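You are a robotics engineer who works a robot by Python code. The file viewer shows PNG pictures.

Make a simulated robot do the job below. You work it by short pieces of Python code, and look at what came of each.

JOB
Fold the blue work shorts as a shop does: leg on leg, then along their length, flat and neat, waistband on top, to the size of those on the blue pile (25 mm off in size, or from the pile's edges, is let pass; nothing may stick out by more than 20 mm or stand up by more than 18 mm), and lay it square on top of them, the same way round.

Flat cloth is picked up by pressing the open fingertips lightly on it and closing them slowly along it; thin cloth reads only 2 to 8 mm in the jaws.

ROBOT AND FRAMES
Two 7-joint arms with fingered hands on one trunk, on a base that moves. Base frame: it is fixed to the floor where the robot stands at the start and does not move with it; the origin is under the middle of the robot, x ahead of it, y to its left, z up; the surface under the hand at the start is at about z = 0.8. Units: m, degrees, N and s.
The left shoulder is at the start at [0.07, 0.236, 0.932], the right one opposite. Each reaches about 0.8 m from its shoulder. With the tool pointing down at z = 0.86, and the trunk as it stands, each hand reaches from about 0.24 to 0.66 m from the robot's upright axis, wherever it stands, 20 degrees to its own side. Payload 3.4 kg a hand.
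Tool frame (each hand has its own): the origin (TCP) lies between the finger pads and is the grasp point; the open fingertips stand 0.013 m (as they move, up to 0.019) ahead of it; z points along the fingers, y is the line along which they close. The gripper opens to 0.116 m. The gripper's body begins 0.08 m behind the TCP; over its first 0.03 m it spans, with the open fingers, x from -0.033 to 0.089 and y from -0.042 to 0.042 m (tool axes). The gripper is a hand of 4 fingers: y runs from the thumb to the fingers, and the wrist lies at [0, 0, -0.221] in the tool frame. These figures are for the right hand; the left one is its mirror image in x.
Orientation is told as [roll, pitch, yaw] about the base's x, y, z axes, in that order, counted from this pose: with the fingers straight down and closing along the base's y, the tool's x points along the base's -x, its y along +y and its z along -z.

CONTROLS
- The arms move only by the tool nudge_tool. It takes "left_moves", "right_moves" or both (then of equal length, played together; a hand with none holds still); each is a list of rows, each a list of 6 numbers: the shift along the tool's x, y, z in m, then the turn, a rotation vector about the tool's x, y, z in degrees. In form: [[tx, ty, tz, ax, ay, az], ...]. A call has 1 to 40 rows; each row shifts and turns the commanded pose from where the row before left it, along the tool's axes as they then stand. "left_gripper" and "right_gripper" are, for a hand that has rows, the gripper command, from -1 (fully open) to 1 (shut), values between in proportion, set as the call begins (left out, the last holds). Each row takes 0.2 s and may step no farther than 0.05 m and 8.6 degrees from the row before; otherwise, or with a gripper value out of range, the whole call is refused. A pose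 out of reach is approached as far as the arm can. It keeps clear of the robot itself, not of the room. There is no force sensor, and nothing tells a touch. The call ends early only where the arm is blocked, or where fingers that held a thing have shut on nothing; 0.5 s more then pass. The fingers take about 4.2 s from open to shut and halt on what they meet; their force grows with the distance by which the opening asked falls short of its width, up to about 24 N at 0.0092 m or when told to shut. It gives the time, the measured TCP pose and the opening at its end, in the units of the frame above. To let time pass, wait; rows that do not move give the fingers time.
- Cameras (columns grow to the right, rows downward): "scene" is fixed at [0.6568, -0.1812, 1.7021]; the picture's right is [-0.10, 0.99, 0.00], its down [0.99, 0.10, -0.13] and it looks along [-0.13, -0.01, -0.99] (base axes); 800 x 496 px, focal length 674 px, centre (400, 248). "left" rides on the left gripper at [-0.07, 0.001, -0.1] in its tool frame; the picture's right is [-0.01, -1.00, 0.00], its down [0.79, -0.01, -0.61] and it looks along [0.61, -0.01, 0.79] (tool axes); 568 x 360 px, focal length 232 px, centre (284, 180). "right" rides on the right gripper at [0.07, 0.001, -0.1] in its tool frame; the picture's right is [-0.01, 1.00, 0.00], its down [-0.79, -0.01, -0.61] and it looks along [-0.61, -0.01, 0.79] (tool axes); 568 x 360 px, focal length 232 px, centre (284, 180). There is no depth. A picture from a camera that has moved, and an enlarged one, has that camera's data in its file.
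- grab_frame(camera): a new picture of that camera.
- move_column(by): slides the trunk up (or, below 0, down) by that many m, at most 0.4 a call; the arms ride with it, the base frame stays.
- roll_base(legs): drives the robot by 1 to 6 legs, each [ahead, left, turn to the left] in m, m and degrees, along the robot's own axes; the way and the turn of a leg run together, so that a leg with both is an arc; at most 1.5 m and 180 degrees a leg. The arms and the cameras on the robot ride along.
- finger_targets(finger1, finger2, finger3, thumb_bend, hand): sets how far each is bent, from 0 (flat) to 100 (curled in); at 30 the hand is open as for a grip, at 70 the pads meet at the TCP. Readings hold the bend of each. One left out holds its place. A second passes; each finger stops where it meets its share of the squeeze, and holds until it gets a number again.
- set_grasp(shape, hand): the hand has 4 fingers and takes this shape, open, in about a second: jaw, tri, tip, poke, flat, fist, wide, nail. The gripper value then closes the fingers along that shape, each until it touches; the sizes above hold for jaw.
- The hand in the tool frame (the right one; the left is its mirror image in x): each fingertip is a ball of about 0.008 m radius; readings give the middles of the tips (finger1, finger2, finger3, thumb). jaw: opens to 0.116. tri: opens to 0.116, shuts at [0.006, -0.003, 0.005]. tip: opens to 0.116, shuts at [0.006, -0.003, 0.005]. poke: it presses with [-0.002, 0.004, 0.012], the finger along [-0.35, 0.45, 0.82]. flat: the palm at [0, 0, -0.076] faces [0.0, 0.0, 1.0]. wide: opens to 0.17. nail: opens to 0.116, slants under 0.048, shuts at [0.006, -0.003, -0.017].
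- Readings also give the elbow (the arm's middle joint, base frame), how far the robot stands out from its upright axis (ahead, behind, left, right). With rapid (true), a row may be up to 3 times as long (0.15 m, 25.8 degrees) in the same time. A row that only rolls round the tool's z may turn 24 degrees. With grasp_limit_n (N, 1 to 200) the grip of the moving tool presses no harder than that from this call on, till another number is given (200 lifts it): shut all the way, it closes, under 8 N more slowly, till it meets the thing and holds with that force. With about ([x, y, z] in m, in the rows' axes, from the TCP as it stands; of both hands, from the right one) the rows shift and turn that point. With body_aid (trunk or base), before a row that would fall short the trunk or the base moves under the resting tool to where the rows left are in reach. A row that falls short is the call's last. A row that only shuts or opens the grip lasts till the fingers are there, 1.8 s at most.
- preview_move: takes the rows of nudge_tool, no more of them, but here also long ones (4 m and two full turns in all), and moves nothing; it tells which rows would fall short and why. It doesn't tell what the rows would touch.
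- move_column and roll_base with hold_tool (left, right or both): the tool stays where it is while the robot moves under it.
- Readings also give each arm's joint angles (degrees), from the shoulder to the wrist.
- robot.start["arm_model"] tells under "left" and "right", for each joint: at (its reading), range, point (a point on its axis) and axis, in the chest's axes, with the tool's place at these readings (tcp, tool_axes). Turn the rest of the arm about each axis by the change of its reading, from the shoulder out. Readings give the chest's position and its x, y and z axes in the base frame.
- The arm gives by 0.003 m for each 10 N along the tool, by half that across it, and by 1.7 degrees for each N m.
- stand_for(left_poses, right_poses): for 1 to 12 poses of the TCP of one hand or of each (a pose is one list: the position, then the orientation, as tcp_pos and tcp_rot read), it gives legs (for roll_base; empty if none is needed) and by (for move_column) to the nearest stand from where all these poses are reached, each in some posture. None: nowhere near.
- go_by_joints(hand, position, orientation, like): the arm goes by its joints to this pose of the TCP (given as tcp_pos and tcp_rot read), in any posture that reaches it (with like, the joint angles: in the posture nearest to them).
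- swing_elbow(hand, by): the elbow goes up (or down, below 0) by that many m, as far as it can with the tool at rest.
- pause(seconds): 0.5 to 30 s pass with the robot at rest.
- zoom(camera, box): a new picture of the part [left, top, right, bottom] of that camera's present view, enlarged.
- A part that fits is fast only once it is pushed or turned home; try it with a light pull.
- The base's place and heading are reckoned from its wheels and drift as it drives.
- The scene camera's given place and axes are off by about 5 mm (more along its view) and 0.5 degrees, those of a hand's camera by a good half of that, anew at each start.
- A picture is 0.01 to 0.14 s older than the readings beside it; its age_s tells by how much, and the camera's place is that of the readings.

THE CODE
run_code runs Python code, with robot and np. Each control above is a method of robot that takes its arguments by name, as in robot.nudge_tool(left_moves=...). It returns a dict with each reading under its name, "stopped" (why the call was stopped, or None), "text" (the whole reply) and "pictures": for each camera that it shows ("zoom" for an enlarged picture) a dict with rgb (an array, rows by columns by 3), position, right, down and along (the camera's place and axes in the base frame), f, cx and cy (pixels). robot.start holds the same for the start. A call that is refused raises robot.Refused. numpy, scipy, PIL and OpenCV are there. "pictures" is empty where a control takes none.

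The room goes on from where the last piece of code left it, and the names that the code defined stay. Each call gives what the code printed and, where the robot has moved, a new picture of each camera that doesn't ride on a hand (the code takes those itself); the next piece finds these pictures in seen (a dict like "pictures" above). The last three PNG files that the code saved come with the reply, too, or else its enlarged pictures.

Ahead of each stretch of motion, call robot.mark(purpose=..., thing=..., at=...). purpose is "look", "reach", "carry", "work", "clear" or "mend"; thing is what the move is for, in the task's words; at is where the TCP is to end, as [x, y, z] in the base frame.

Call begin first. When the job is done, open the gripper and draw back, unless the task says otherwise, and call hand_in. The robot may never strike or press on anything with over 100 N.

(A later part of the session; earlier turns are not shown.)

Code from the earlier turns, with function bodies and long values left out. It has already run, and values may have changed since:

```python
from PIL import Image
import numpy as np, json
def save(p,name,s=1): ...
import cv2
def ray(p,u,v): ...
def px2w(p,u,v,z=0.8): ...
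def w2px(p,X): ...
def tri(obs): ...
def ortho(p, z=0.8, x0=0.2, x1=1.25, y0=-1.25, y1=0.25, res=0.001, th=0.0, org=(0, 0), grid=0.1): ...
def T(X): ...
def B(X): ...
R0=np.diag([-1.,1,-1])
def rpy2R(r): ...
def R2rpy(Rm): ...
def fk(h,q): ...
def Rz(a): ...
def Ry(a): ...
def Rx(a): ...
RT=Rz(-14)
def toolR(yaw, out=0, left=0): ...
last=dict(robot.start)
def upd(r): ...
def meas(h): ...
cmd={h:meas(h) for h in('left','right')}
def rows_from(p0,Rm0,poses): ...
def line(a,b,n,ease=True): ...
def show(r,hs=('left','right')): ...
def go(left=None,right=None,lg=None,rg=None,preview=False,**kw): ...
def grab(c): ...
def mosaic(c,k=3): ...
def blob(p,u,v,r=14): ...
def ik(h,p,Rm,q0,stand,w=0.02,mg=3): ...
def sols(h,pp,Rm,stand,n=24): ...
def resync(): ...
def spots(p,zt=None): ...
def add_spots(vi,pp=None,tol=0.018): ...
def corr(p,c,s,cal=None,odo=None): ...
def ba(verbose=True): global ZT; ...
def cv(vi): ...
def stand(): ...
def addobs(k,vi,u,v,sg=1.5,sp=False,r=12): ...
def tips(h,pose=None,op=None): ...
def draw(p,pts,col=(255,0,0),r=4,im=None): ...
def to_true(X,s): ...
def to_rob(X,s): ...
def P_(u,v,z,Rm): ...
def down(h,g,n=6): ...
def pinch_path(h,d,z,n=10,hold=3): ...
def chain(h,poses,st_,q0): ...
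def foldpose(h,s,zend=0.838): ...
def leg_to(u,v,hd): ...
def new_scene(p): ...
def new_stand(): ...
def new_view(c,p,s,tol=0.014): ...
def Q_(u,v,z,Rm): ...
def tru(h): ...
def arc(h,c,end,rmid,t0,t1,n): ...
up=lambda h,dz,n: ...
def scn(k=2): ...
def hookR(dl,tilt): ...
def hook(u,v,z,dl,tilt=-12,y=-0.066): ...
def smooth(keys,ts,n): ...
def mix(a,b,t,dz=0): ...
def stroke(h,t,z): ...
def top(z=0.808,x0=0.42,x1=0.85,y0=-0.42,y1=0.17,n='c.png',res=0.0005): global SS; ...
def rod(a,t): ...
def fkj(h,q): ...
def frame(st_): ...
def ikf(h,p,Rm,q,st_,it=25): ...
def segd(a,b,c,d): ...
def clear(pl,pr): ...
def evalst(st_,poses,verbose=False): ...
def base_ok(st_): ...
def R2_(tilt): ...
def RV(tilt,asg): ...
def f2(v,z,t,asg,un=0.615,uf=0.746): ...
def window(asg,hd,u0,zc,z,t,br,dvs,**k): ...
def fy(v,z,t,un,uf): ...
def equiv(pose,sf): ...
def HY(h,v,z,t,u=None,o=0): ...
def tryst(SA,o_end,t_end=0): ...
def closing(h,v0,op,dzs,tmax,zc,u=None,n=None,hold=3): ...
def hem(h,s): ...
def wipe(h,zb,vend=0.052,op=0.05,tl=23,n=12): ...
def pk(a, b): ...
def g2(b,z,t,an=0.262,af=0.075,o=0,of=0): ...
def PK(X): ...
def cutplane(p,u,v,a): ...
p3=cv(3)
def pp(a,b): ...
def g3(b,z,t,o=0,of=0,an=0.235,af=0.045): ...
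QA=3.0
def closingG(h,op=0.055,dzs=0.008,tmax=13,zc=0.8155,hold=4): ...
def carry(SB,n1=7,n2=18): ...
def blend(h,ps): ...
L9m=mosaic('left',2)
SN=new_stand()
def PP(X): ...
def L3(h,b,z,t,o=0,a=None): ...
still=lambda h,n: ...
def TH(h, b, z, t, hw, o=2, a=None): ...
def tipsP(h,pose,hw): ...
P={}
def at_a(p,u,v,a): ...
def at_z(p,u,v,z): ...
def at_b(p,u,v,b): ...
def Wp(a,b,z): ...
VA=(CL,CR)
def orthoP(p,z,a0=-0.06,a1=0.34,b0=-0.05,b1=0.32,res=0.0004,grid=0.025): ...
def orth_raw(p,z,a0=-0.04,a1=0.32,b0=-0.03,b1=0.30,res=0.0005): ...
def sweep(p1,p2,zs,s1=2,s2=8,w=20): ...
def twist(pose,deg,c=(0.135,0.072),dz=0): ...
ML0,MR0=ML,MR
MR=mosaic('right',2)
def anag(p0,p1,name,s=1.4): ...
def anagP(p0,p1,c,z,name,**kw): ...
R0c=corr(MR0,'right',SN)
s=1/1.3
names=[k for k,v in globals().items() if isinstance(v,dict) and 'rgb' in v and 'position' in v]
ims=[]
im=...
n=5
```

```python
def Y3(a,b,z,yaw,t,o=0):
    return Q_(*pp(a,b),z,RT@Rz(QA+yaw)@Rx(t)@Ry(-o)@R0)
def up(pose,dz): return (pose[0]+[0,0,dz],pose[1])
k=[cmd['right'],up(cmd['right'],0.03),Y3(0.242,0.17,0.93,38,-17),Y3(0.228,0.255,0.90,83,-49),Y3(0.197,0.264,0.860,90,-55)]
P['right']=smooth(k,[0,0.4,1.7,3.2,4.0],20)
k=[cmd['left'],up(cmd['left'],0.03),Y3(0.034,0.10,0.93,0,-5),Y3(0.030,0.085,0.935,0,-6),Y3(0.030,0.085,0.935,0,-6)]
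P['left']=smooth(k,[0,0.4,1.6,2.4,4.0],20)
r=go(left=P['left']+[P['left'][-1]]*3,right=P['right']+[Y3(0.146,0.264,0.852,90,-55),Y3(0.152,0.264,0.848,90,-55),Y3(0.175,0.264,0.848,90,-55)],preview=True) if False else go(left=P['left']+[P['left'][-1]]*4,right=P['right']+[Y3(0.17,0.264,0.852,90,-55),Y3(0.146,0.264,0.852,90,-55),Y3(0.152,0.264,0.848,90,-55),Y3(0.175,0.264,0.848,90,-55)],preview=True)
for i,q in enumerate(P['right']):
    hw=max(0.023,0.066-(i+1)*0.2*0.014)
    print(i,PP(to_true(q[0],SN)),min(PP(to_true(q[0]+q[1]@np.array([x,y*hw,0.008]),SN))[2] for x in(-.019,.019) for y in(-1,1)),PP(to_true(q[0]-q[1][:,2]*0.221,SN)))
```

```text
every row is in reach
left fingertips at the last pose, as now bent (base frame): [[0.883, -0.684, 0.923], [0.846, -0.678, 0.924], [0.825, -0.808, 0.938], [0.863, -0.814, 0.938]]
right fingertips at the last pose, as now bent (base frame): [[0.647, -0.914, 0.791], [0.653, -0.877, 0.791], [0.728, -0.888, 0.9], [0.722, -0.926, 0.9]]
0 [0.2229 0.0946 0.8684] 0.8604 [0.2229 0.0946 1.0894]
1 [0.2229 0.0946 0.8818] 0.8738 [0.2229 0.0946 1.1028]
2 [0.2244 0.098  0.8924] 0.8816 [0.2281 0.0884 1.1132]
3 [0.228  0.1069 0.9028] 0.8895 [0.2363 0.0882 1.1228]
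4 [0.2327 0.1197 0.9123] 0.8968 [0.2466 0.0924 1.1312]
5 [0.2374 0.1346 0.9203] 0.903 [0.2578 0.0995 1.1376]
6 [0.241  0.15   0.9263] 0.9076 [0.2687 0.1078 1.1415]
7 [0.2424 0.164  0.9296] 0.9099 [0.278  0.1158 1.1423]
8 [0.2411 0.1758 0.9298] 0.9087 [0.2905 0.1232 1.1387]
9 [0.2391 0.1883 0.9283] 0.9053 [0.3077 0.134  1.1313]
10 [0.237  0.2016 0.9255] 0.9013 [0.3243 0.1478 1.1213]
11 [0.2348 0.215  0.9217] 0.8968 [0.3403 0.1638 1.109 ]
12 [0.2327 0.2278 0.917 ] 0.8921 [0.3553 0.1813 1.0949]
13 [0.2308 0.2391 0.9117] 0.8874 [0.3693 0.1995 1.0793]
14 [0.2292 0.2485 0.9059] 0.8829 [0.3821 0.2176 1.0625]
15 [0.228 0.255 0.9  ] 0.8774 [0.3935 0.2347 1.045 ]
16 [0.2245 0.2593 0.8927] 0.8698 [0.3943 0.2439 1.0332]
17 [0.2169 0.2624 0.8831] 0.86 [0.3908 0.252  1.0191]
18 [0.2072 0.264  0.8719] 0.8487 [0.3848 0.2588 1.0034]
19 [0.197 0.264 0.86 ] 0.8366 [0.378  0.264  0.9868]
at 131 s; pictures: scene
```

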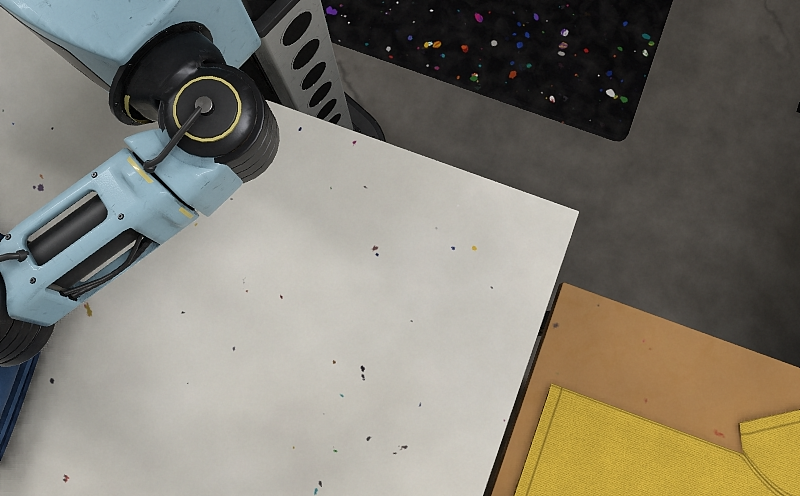

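```python
robot.mark(purpose='reach',thing='near waistband corner of the blue work shorts',at=[float(x) for x in P['right'][-1][0]])
r=go(left=P['left'],right=P['right'],rg=0.45)
ML=mosaic('left',3);MR=mosaic('right',3)
CL=corr(ML,'left',SN);CR=corr(MR,'right',SN)
save(ML,'l.png');save(MR,'r.png')
h='right';print(PP(to_true(meas(h)[0],SN)),[PP(to_true(t,SN)) for t in tips(h)],last[h+'_opening'],PP(CR['position']))
```

```text
t 136.0 stopped None
left T [ 1.0095 -0.5168  0.9348] err mm [-0.1  1.8 -0.2] rot err [-0.   0.1  0.1] open 0.116 bend [30.0, 30.0, 30.0, 27.0] q [99.2, 21.7, -95.4, 58.4, -78.9, 87.4, -27.5] elbow [ 0.8172 -0.2518  1.138 ]
right T [ 0.858  -0.7111  0.8604] err mm [-1.   0.5  0.4] rot err [-0.2 -0.   0.2] open 0.032 bend [59.0, 60.0, 59.0, 59.0] q [94.5, 53.9, -116.6, 124.2, 18.7, -42.5, -97.9] elbow [ 0.4743 -0.9268  1.099 ]
base T [ 0.3982 -0.4275] -20.799999999999997 chest [0.2849, -0.5091, 1.0976] [0.0022, -0.002, 1.0]
[0.1979 0.2635 0.8604] [array([0.2062, 0.282 , 0.8382]), array([0.2073, 0.2443, 0.8388]), array([0.18  , 0.2439, 0.8769]), array([0.1811, 0.2826, 0.878 ])] 0.032 [0.2709 0.3283 0.914 ]
at 136 s; pictures: scene, l.png, r.png
```

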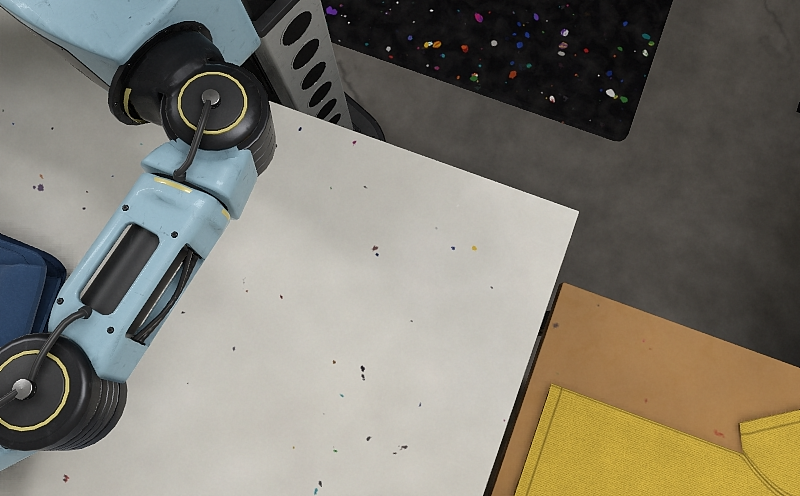

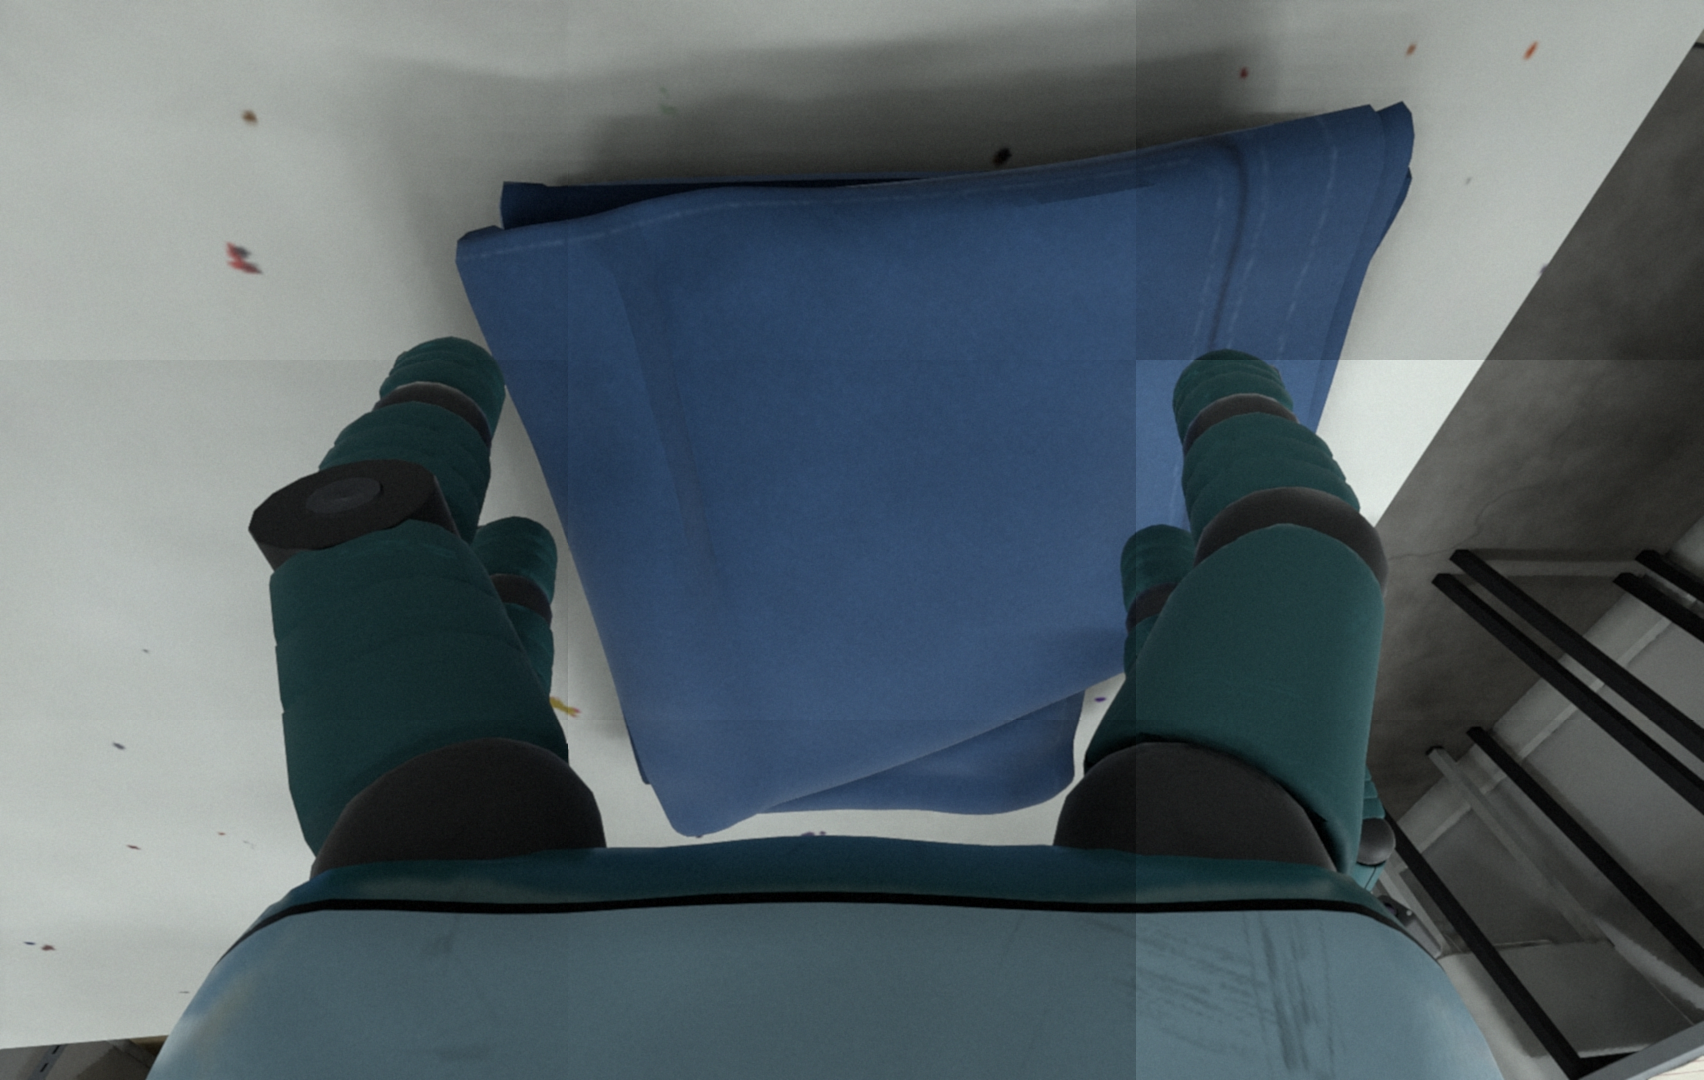

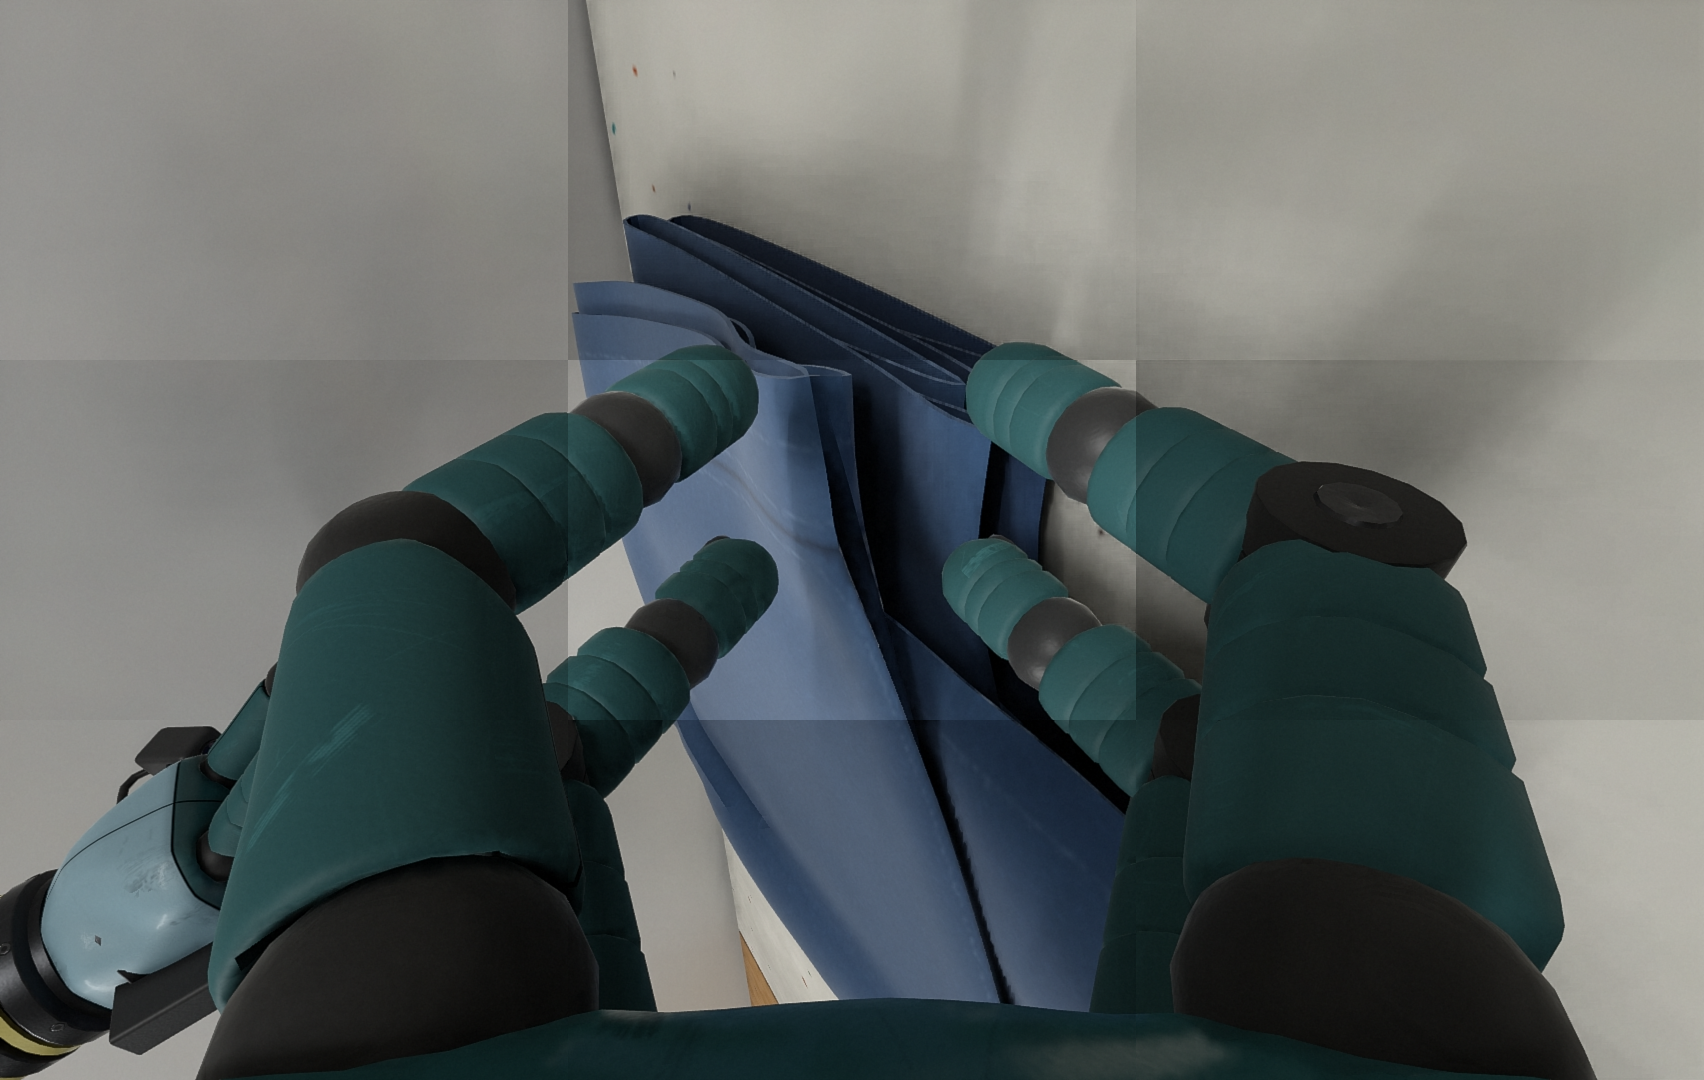

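```python
z=robot.zoom(camera='right',box=[180,60,370,240])['pictures']['zoom']
z['rgb']=(255*(z['rgb']/255.)**0.65).astype(np.uint8);save(z,'zr.png',3)
z=robot.zoom(camera='right',box=[225,95,335,165])['pictures']['zoom']
z['rgb']=(255*(z['rgb']/255.)**0.65).astype(np.uint8);save(z,'zr2.png',2.4)
VB=(CL,CR)
s=1/1.3
for n,obs in dict(top=[(CR,812,377),(VA[1],481,502),(R0c,27*s,632*s)],low=[(CR,851,375),(R0c,168*s,596*s)],low2=[(CR,851,375),(R0c,135*s,602*s)],seam=[(CR,838,548),(VA[1],582,491)],far_top=[(CR,574,313),(CL,1370,105)],far_low=[(CR,574,284),(CL,1402,102)],pilefar=[(CR,624,220),(VA[0],1245,162)]).items():
    X,e=tri(obs);print(n,PP(X),e)
for n,(u,v) in dict(low=(851,375),low_b=(855,470),low_c=(885,610),pile=(990,445),pile2=(980,535)).items():
    print(n,[at_a(CR,u,v,a) for a in(0.16,0.165,0.17,0.175,0.187)])
```

```text
top [0.1656 0.274  0.85  ] [array([-4.4, -1.1]), array([ 1.3, -0.4]), array([-0.6, -1.9])]
low [0.1515 0.2636 0.8287] [array([5.2, 0.4]), array([-1. ,  3.2])]
low2 [0.1559 0.2665 0.8332] [array([0.1, 0. ]), array([-0. ,  0.1])]
seam [0.1705 0.2348 0.8468] [array([1.1, 0.4]), array([-0.2,  0.6])]
far_top [-0.0252  0.2296  0.8428] [array([3.3, 2.9]), array([ 7.8, -2.3])]
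far_low [-0.0256  0.2406  0.84  ] [array([3.6, 3. ]), array([ 8. , -2.2])]
pilefar [-0.0066  0.2667  0.8224] [array([0.3, 0.4]), array([ 0.6, -0.1])]
low [array([0.16  , 0.2687, 0.8361]), array([0.165 , 0.2713, 0.8396]), array([0.17  , 0.274 , 0.8431]), array([0.175 , 0.2767, 0.8466]), array([0.187 , 0.2832, 0.8551])]
low_b [array([0.16  , 0.2454, 0.835 ]), array([0.165 , 0.2492, 0.8386]), array([0.17  , 0.2529, 0.8421]), array([0.175 , 0.2566, 0.8457]), array([0.187 , 0.2656, 0.8543])]
low_c [array([0.16  , 0.1968, 0.8248]), array([0.165 , 0.2027, 0.8288]), array([0.17  , 0.2086, 0.8328]), array([0.175 , 0.2146, 0.8368]), array([0.187 , 0.2288, 0.8465])]
pile [array([0.16  , 0.2378, 0.7915]), array([0.165 , 0.2419, 0.797 ]), array([0.17  , 0.246 , 0.8026]), array([0.175 , 0.25  , 0.8081]), array([0.187 , 0.2598, 0.8213])]
pile2 [array([0.16  , 0.208 , 0.7906]), array([0.165 , 0.2134, 0.7962]), array([0.17  , 0.2188, 0.8018]), array([0.175 , 0.2242, 0.8073]), array([0.187 , 0.2373, 0.8207])]
at 136 s; pictures: zr.png, zr2.png
```

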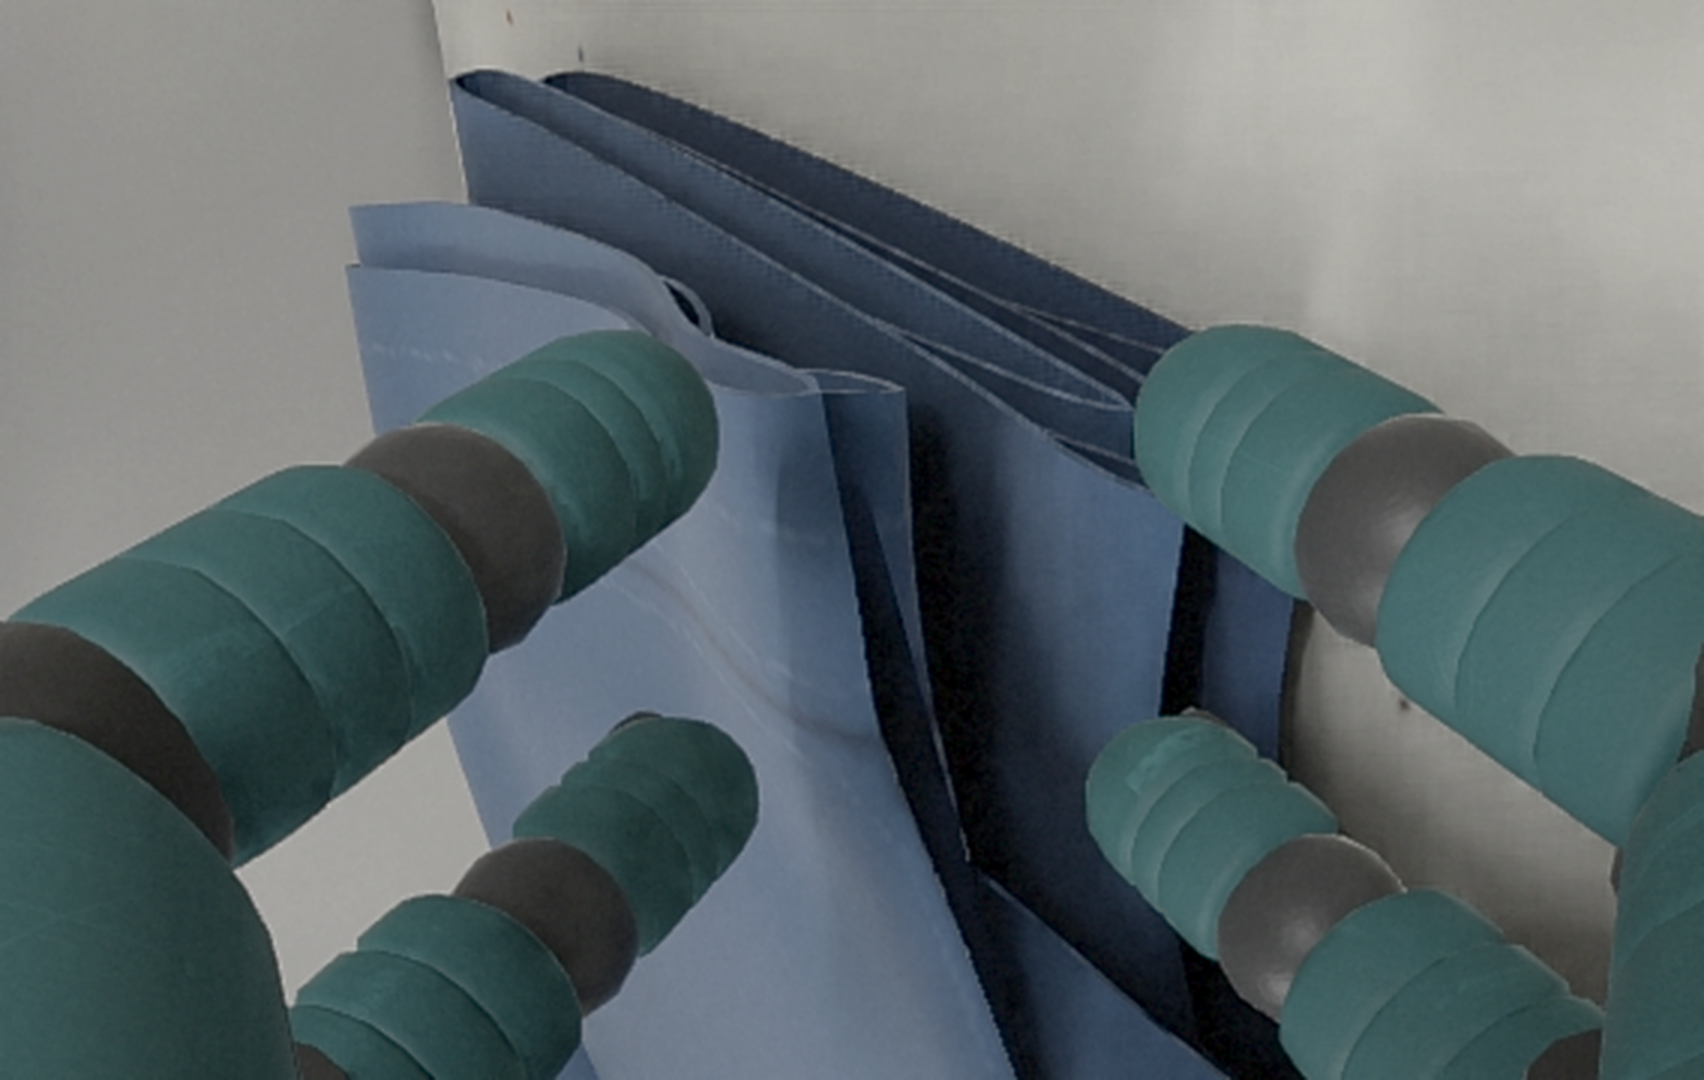

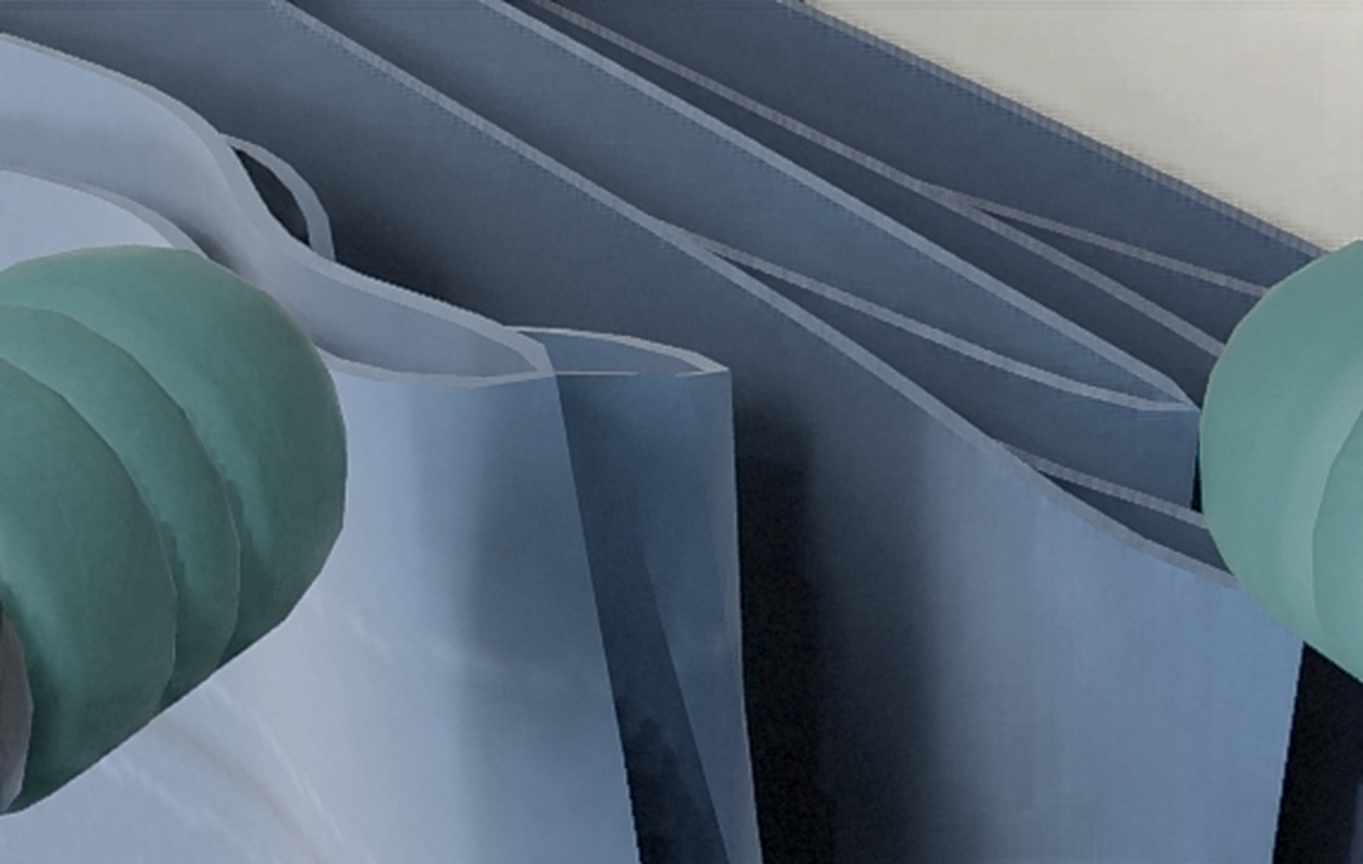

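```python
def LT(a,z,t,hw,b=0.266):
    # pose with the finger-side (lower) tips at (a,z); hand comes from the near side
    tr=np.radians(t);tz=np.array([-np.sin(tr),-np.cos(tr)]);ty=np.array([np.cos(tr),-np.sin(tr)])
    c=np.array([a,z])-hw*ty-0.0045*tz
    return Y3(c[0],b,c[1],90,-t)
k=[cmd['right'],LT(0.188,0.8375,48,0.024),LT(0.177,0.8325,45,0.024)]
P['right']=smooth(k,[0,0.6,1.2],6)
r=go(right=P['right'])
MR=mosaic('right',2);save(MR,'r.png',1.4)
h='right';print(PP(to_true(meas(h)[0],SN)),[PP(to_true(t,SN)) for t in tips(h)],last[h+'_opening'])
```

```text
t 137.8 stopped None
left T [ 1.0089 -0.5167  0.9352] err mm [-0.7  1.9  0.2] rot err [-0.  -0.   0.1] open 0.116 bend [30.0, 30.0, 30.0, 27.0] q [99.1, 21.6, -95.3, 58.2, -79.0, 87.5, -27.6] elbow [ 0.8174 -0.2528  1.137 ]
right T [ 0.8904 -0.7098  0.8562] err mm [-2.5  0.8  3.5] rot err [0.2 0.1 0.3] open 0.032 bend [59.0, 61.0, 59.0, 59.0] q [103.8, 42.7, -121.1, 112.4, 44.7, -38.9, -109.4] elbow [ 0.5177 -0.9026  1.135 ]
base T [ 0.3982 -0.4275] -20.799999999999997 chest [0.2839, -0.5085, 1.0977] [0.0012, -0.0014, 1.0]
[0.1656 0.2649 0.8562] [array([0.1776, 0.2833, 0.8357]), array([0.1783, 0.2463, 0.8382]), array([0.1451, 0.2455, 0.8695]), array([0.1459, 0.2842, 0.8705])] 0.032
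at 138 s; pictures: scene, r.png
```

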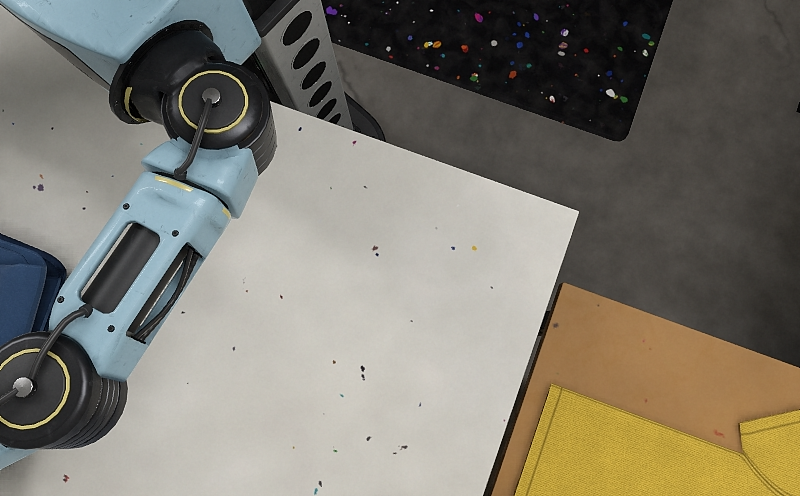

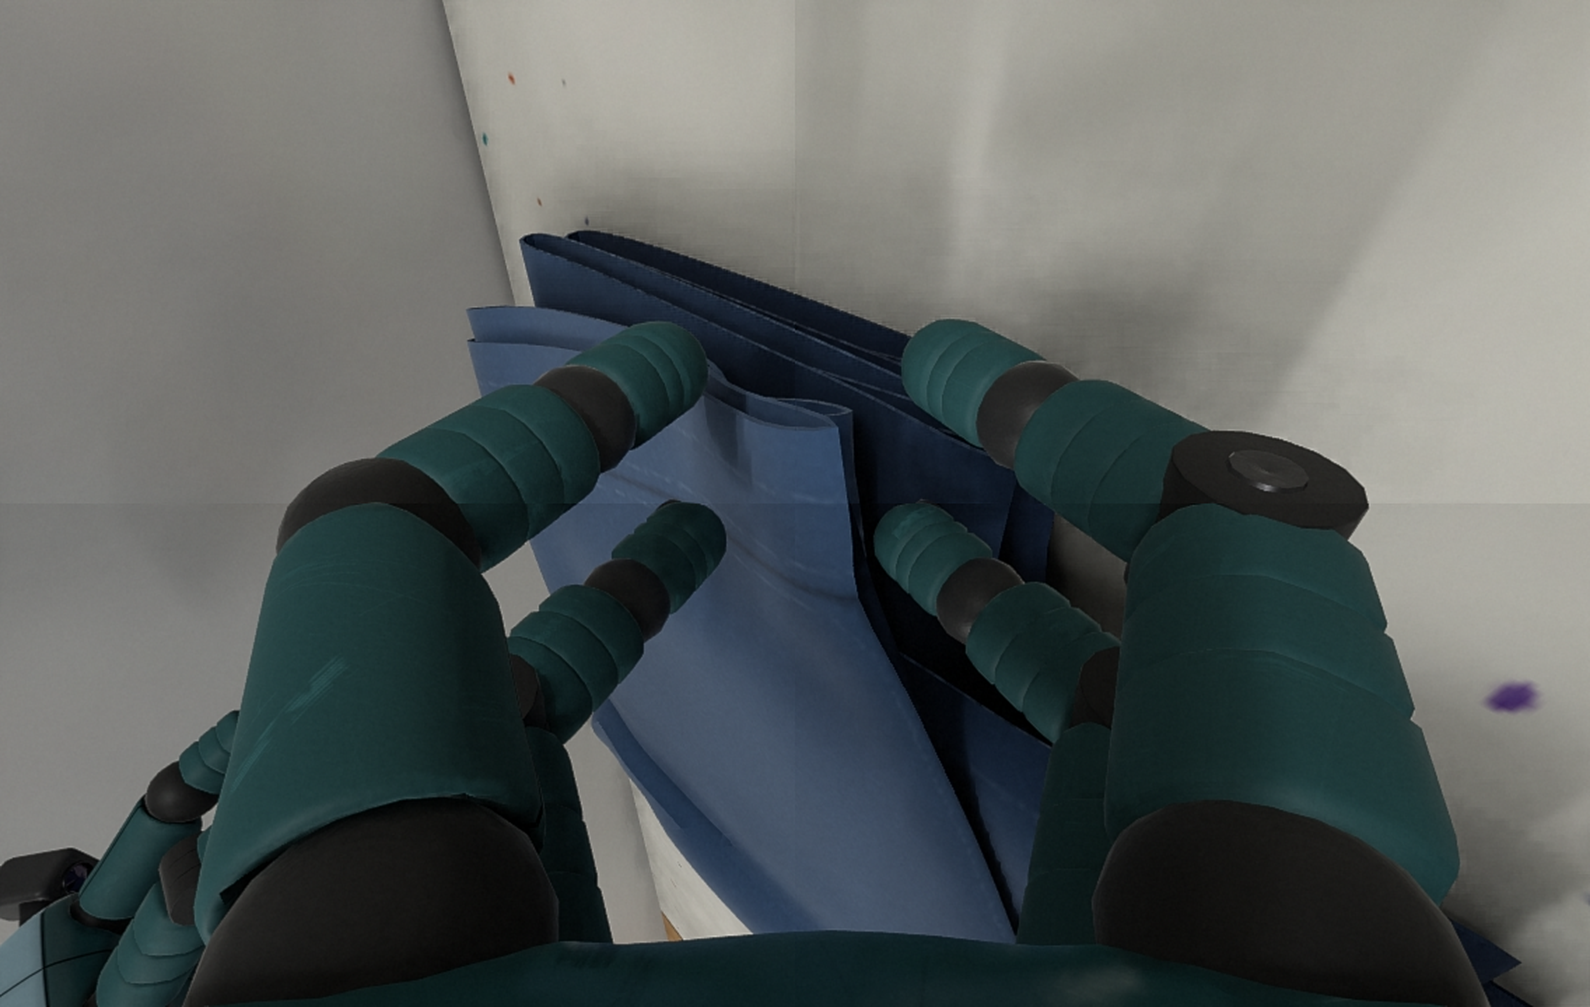

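```python
k=[cmd['right'],Y3(0.162,0.266,0.8582,90,-45),Y3(0.158,0.266,0.8575,90,-46),Y3(0.1555,0.266,0.857,90,-48),Y3(0.1555,0.266,0.857,90,-48)]
P['right']=smooth(k,[0,0.2,0.6,1.0,1.6],8)
robot.mark(purpose='reach',thing='near waistband corner of the blue work shorts',at=[float(x) for x in P['right'][-1][0]])
r=go(right=P['right'],rg=1,grasp_limit_n=10)
MR=mosaic('right',3);save(MR,'r.png')
ML=mosaic('left',3)
VC=(corr(ML,'left',SN),corr(MR,'right',SN))
h='right';print(PP(to_true(meas(h)[0],SN)),[PP(to_true(t,SN)) for t in tips(h)],last[h+'_opening'])
```

```text
t 140.8 stopped None
left T [ 1.0096 -0.5168  0.9349] err mm [ 0.   1.8 -0.1] rot err [-0.   0.1  0.1] open 0.116 bend [30.0, 30.0, 30.0, 27.0] q [99.2, 21.8, -95.3, 58.5, -79.0, 87.5, -27.4] elbow [ 0.8182 -0.2515  1.137 ]
right T [ 0.8999 -0.7089  0.8574] err mm [-0.6  1.   0.4] rot err [-0.2 -0.2  0.2] open 0.0 bend [71.0, 68.0, 69.0, 70.0] q [101.3, 43.0, -119.5, 112.2, 38.0, -38.9, -105.7] elbow [ 0.5189 -0.9033  1.126 ]
base T [ 0.3982 -0.4275] -20.799999999999997 chest [0.2853, -0.5093, 1.0976] [0.0025, -0.0021, 1.0]
[0.156  0.2649 0.8574] [array([0.1546, 0.2843, 0.8493]), array([0.1567, 0.2469, 0.846 ]), array([0.1453, 0.2461, 0.8581]), array([0.148 , 0.284 , 0.8584])] 0.0
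at 152 s; pictures: scene, r.png
```

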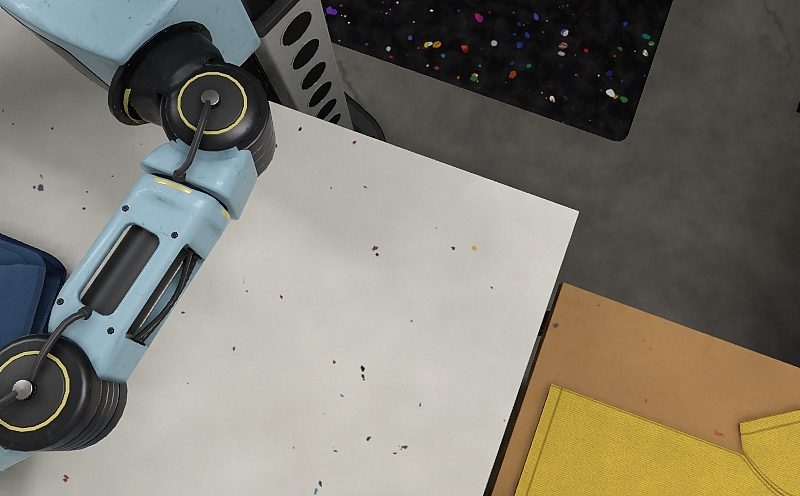

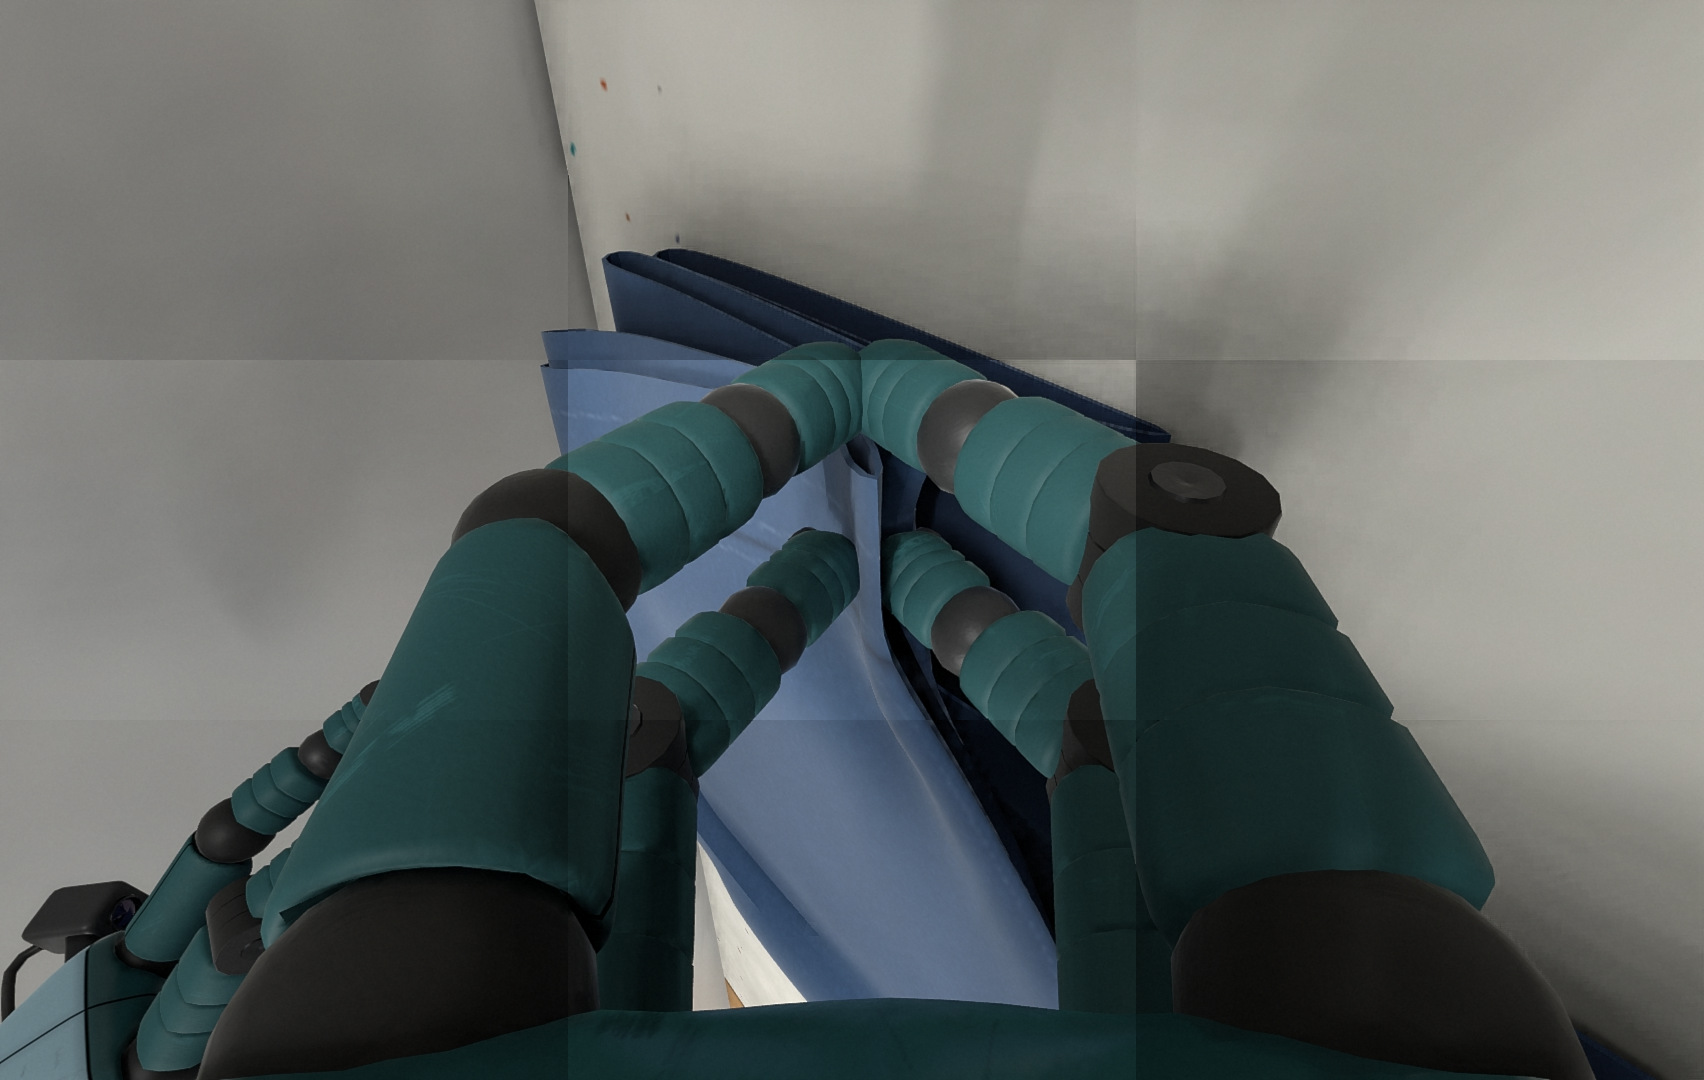

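```python
im=MR['rgb'][400:800,740:1060];im=(255*(im/255.)**0.55).astype(np.uint8);Image.fromarray(im).resize((960,1200),Image.LANCZOS).save('e.png')
print(PP(to_true(cmd['right'][0],SN)),PP(to_true(cmd['left'][0],SN)),last['clock'])
```

```text
[0.1555 0.266  0.857 ] [0.03  0.085 0.935] 140.8
at 152 s; pictures: e.png
```

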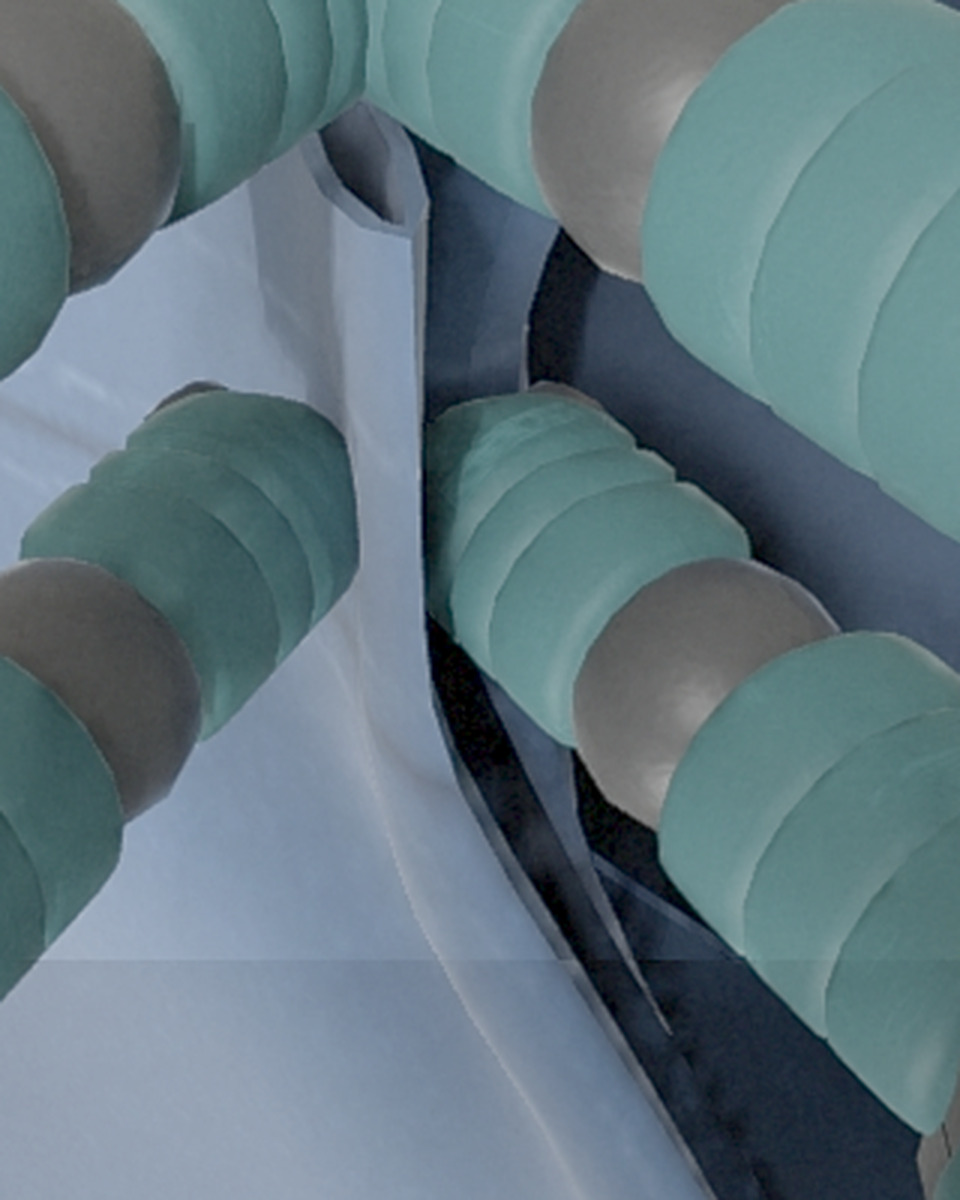

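```python
P['right']=smooth([cmd['right'],Y3(0.1665,0.2665,0.8565,90,-48)],[0,0.8],4)
robot.mark(purpose='work',thing='waistband of the blue work shorts, square on the pile',at=[float(x) for x in Y3(0.177,0.267,0.8565,90,-48)[0]])
r=go(right=P['right'])
zr=robot.zoom(camera='right',box=[170,70,400,270])['pictures']['zoom'];Lg=grab('left')
zl=robot.zoom(camera='left',box=[330,10,500,118])['pictures']['zoom']
zr['rgb']=(255*(zr['rgb']/255.)**0.6).astype(np.uint8);save(zr,'zr.png',2.6)
kw=dict(a0=-0.04,a1=0.10,b0=-0.03,b1=0.29,res=0.00025)
Image.fromarray(np.vstack([orthoP(p,0.84,**kw) for p in(VC[0],corr(Lg,'left',SN))])).save('l.png')
```

```text
t 153.6 stopped None
left T [ 1.0098 -0.5168  0.9348] err mm [ 0.2  1.9 -0.2] rot err [-0.   0.1  0.1] open 0.116 bend [30.0, 30.0, 30.0, 27.0] q [99.2, 21.8, -95.3, 58.5, -79.0, 87.5, -27.4] elbow [ 0.8182 -0.2515  1.137 ]
right T [ 0.8898 -0.71    0.8566] err mm [0.2 1.4 0.1] rot err [-0.2 -0.2  0.2] open 0.0 bend [71.0, 69.0, 69.0, 70.0] q [101.2, 44.8, -119.6, 114.6, 36.6, -39.7, -105.1] elbow [ 0.5109 -0.9084  1.125 ]
base T [ 0.3982 -0.4275] -20.799999999999997 chest [0.2854, -0.5093, 1.0976] [0.0027, -0.0021, 1.0]
at 155 s; pictures: scene, zr.png, l.png
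```

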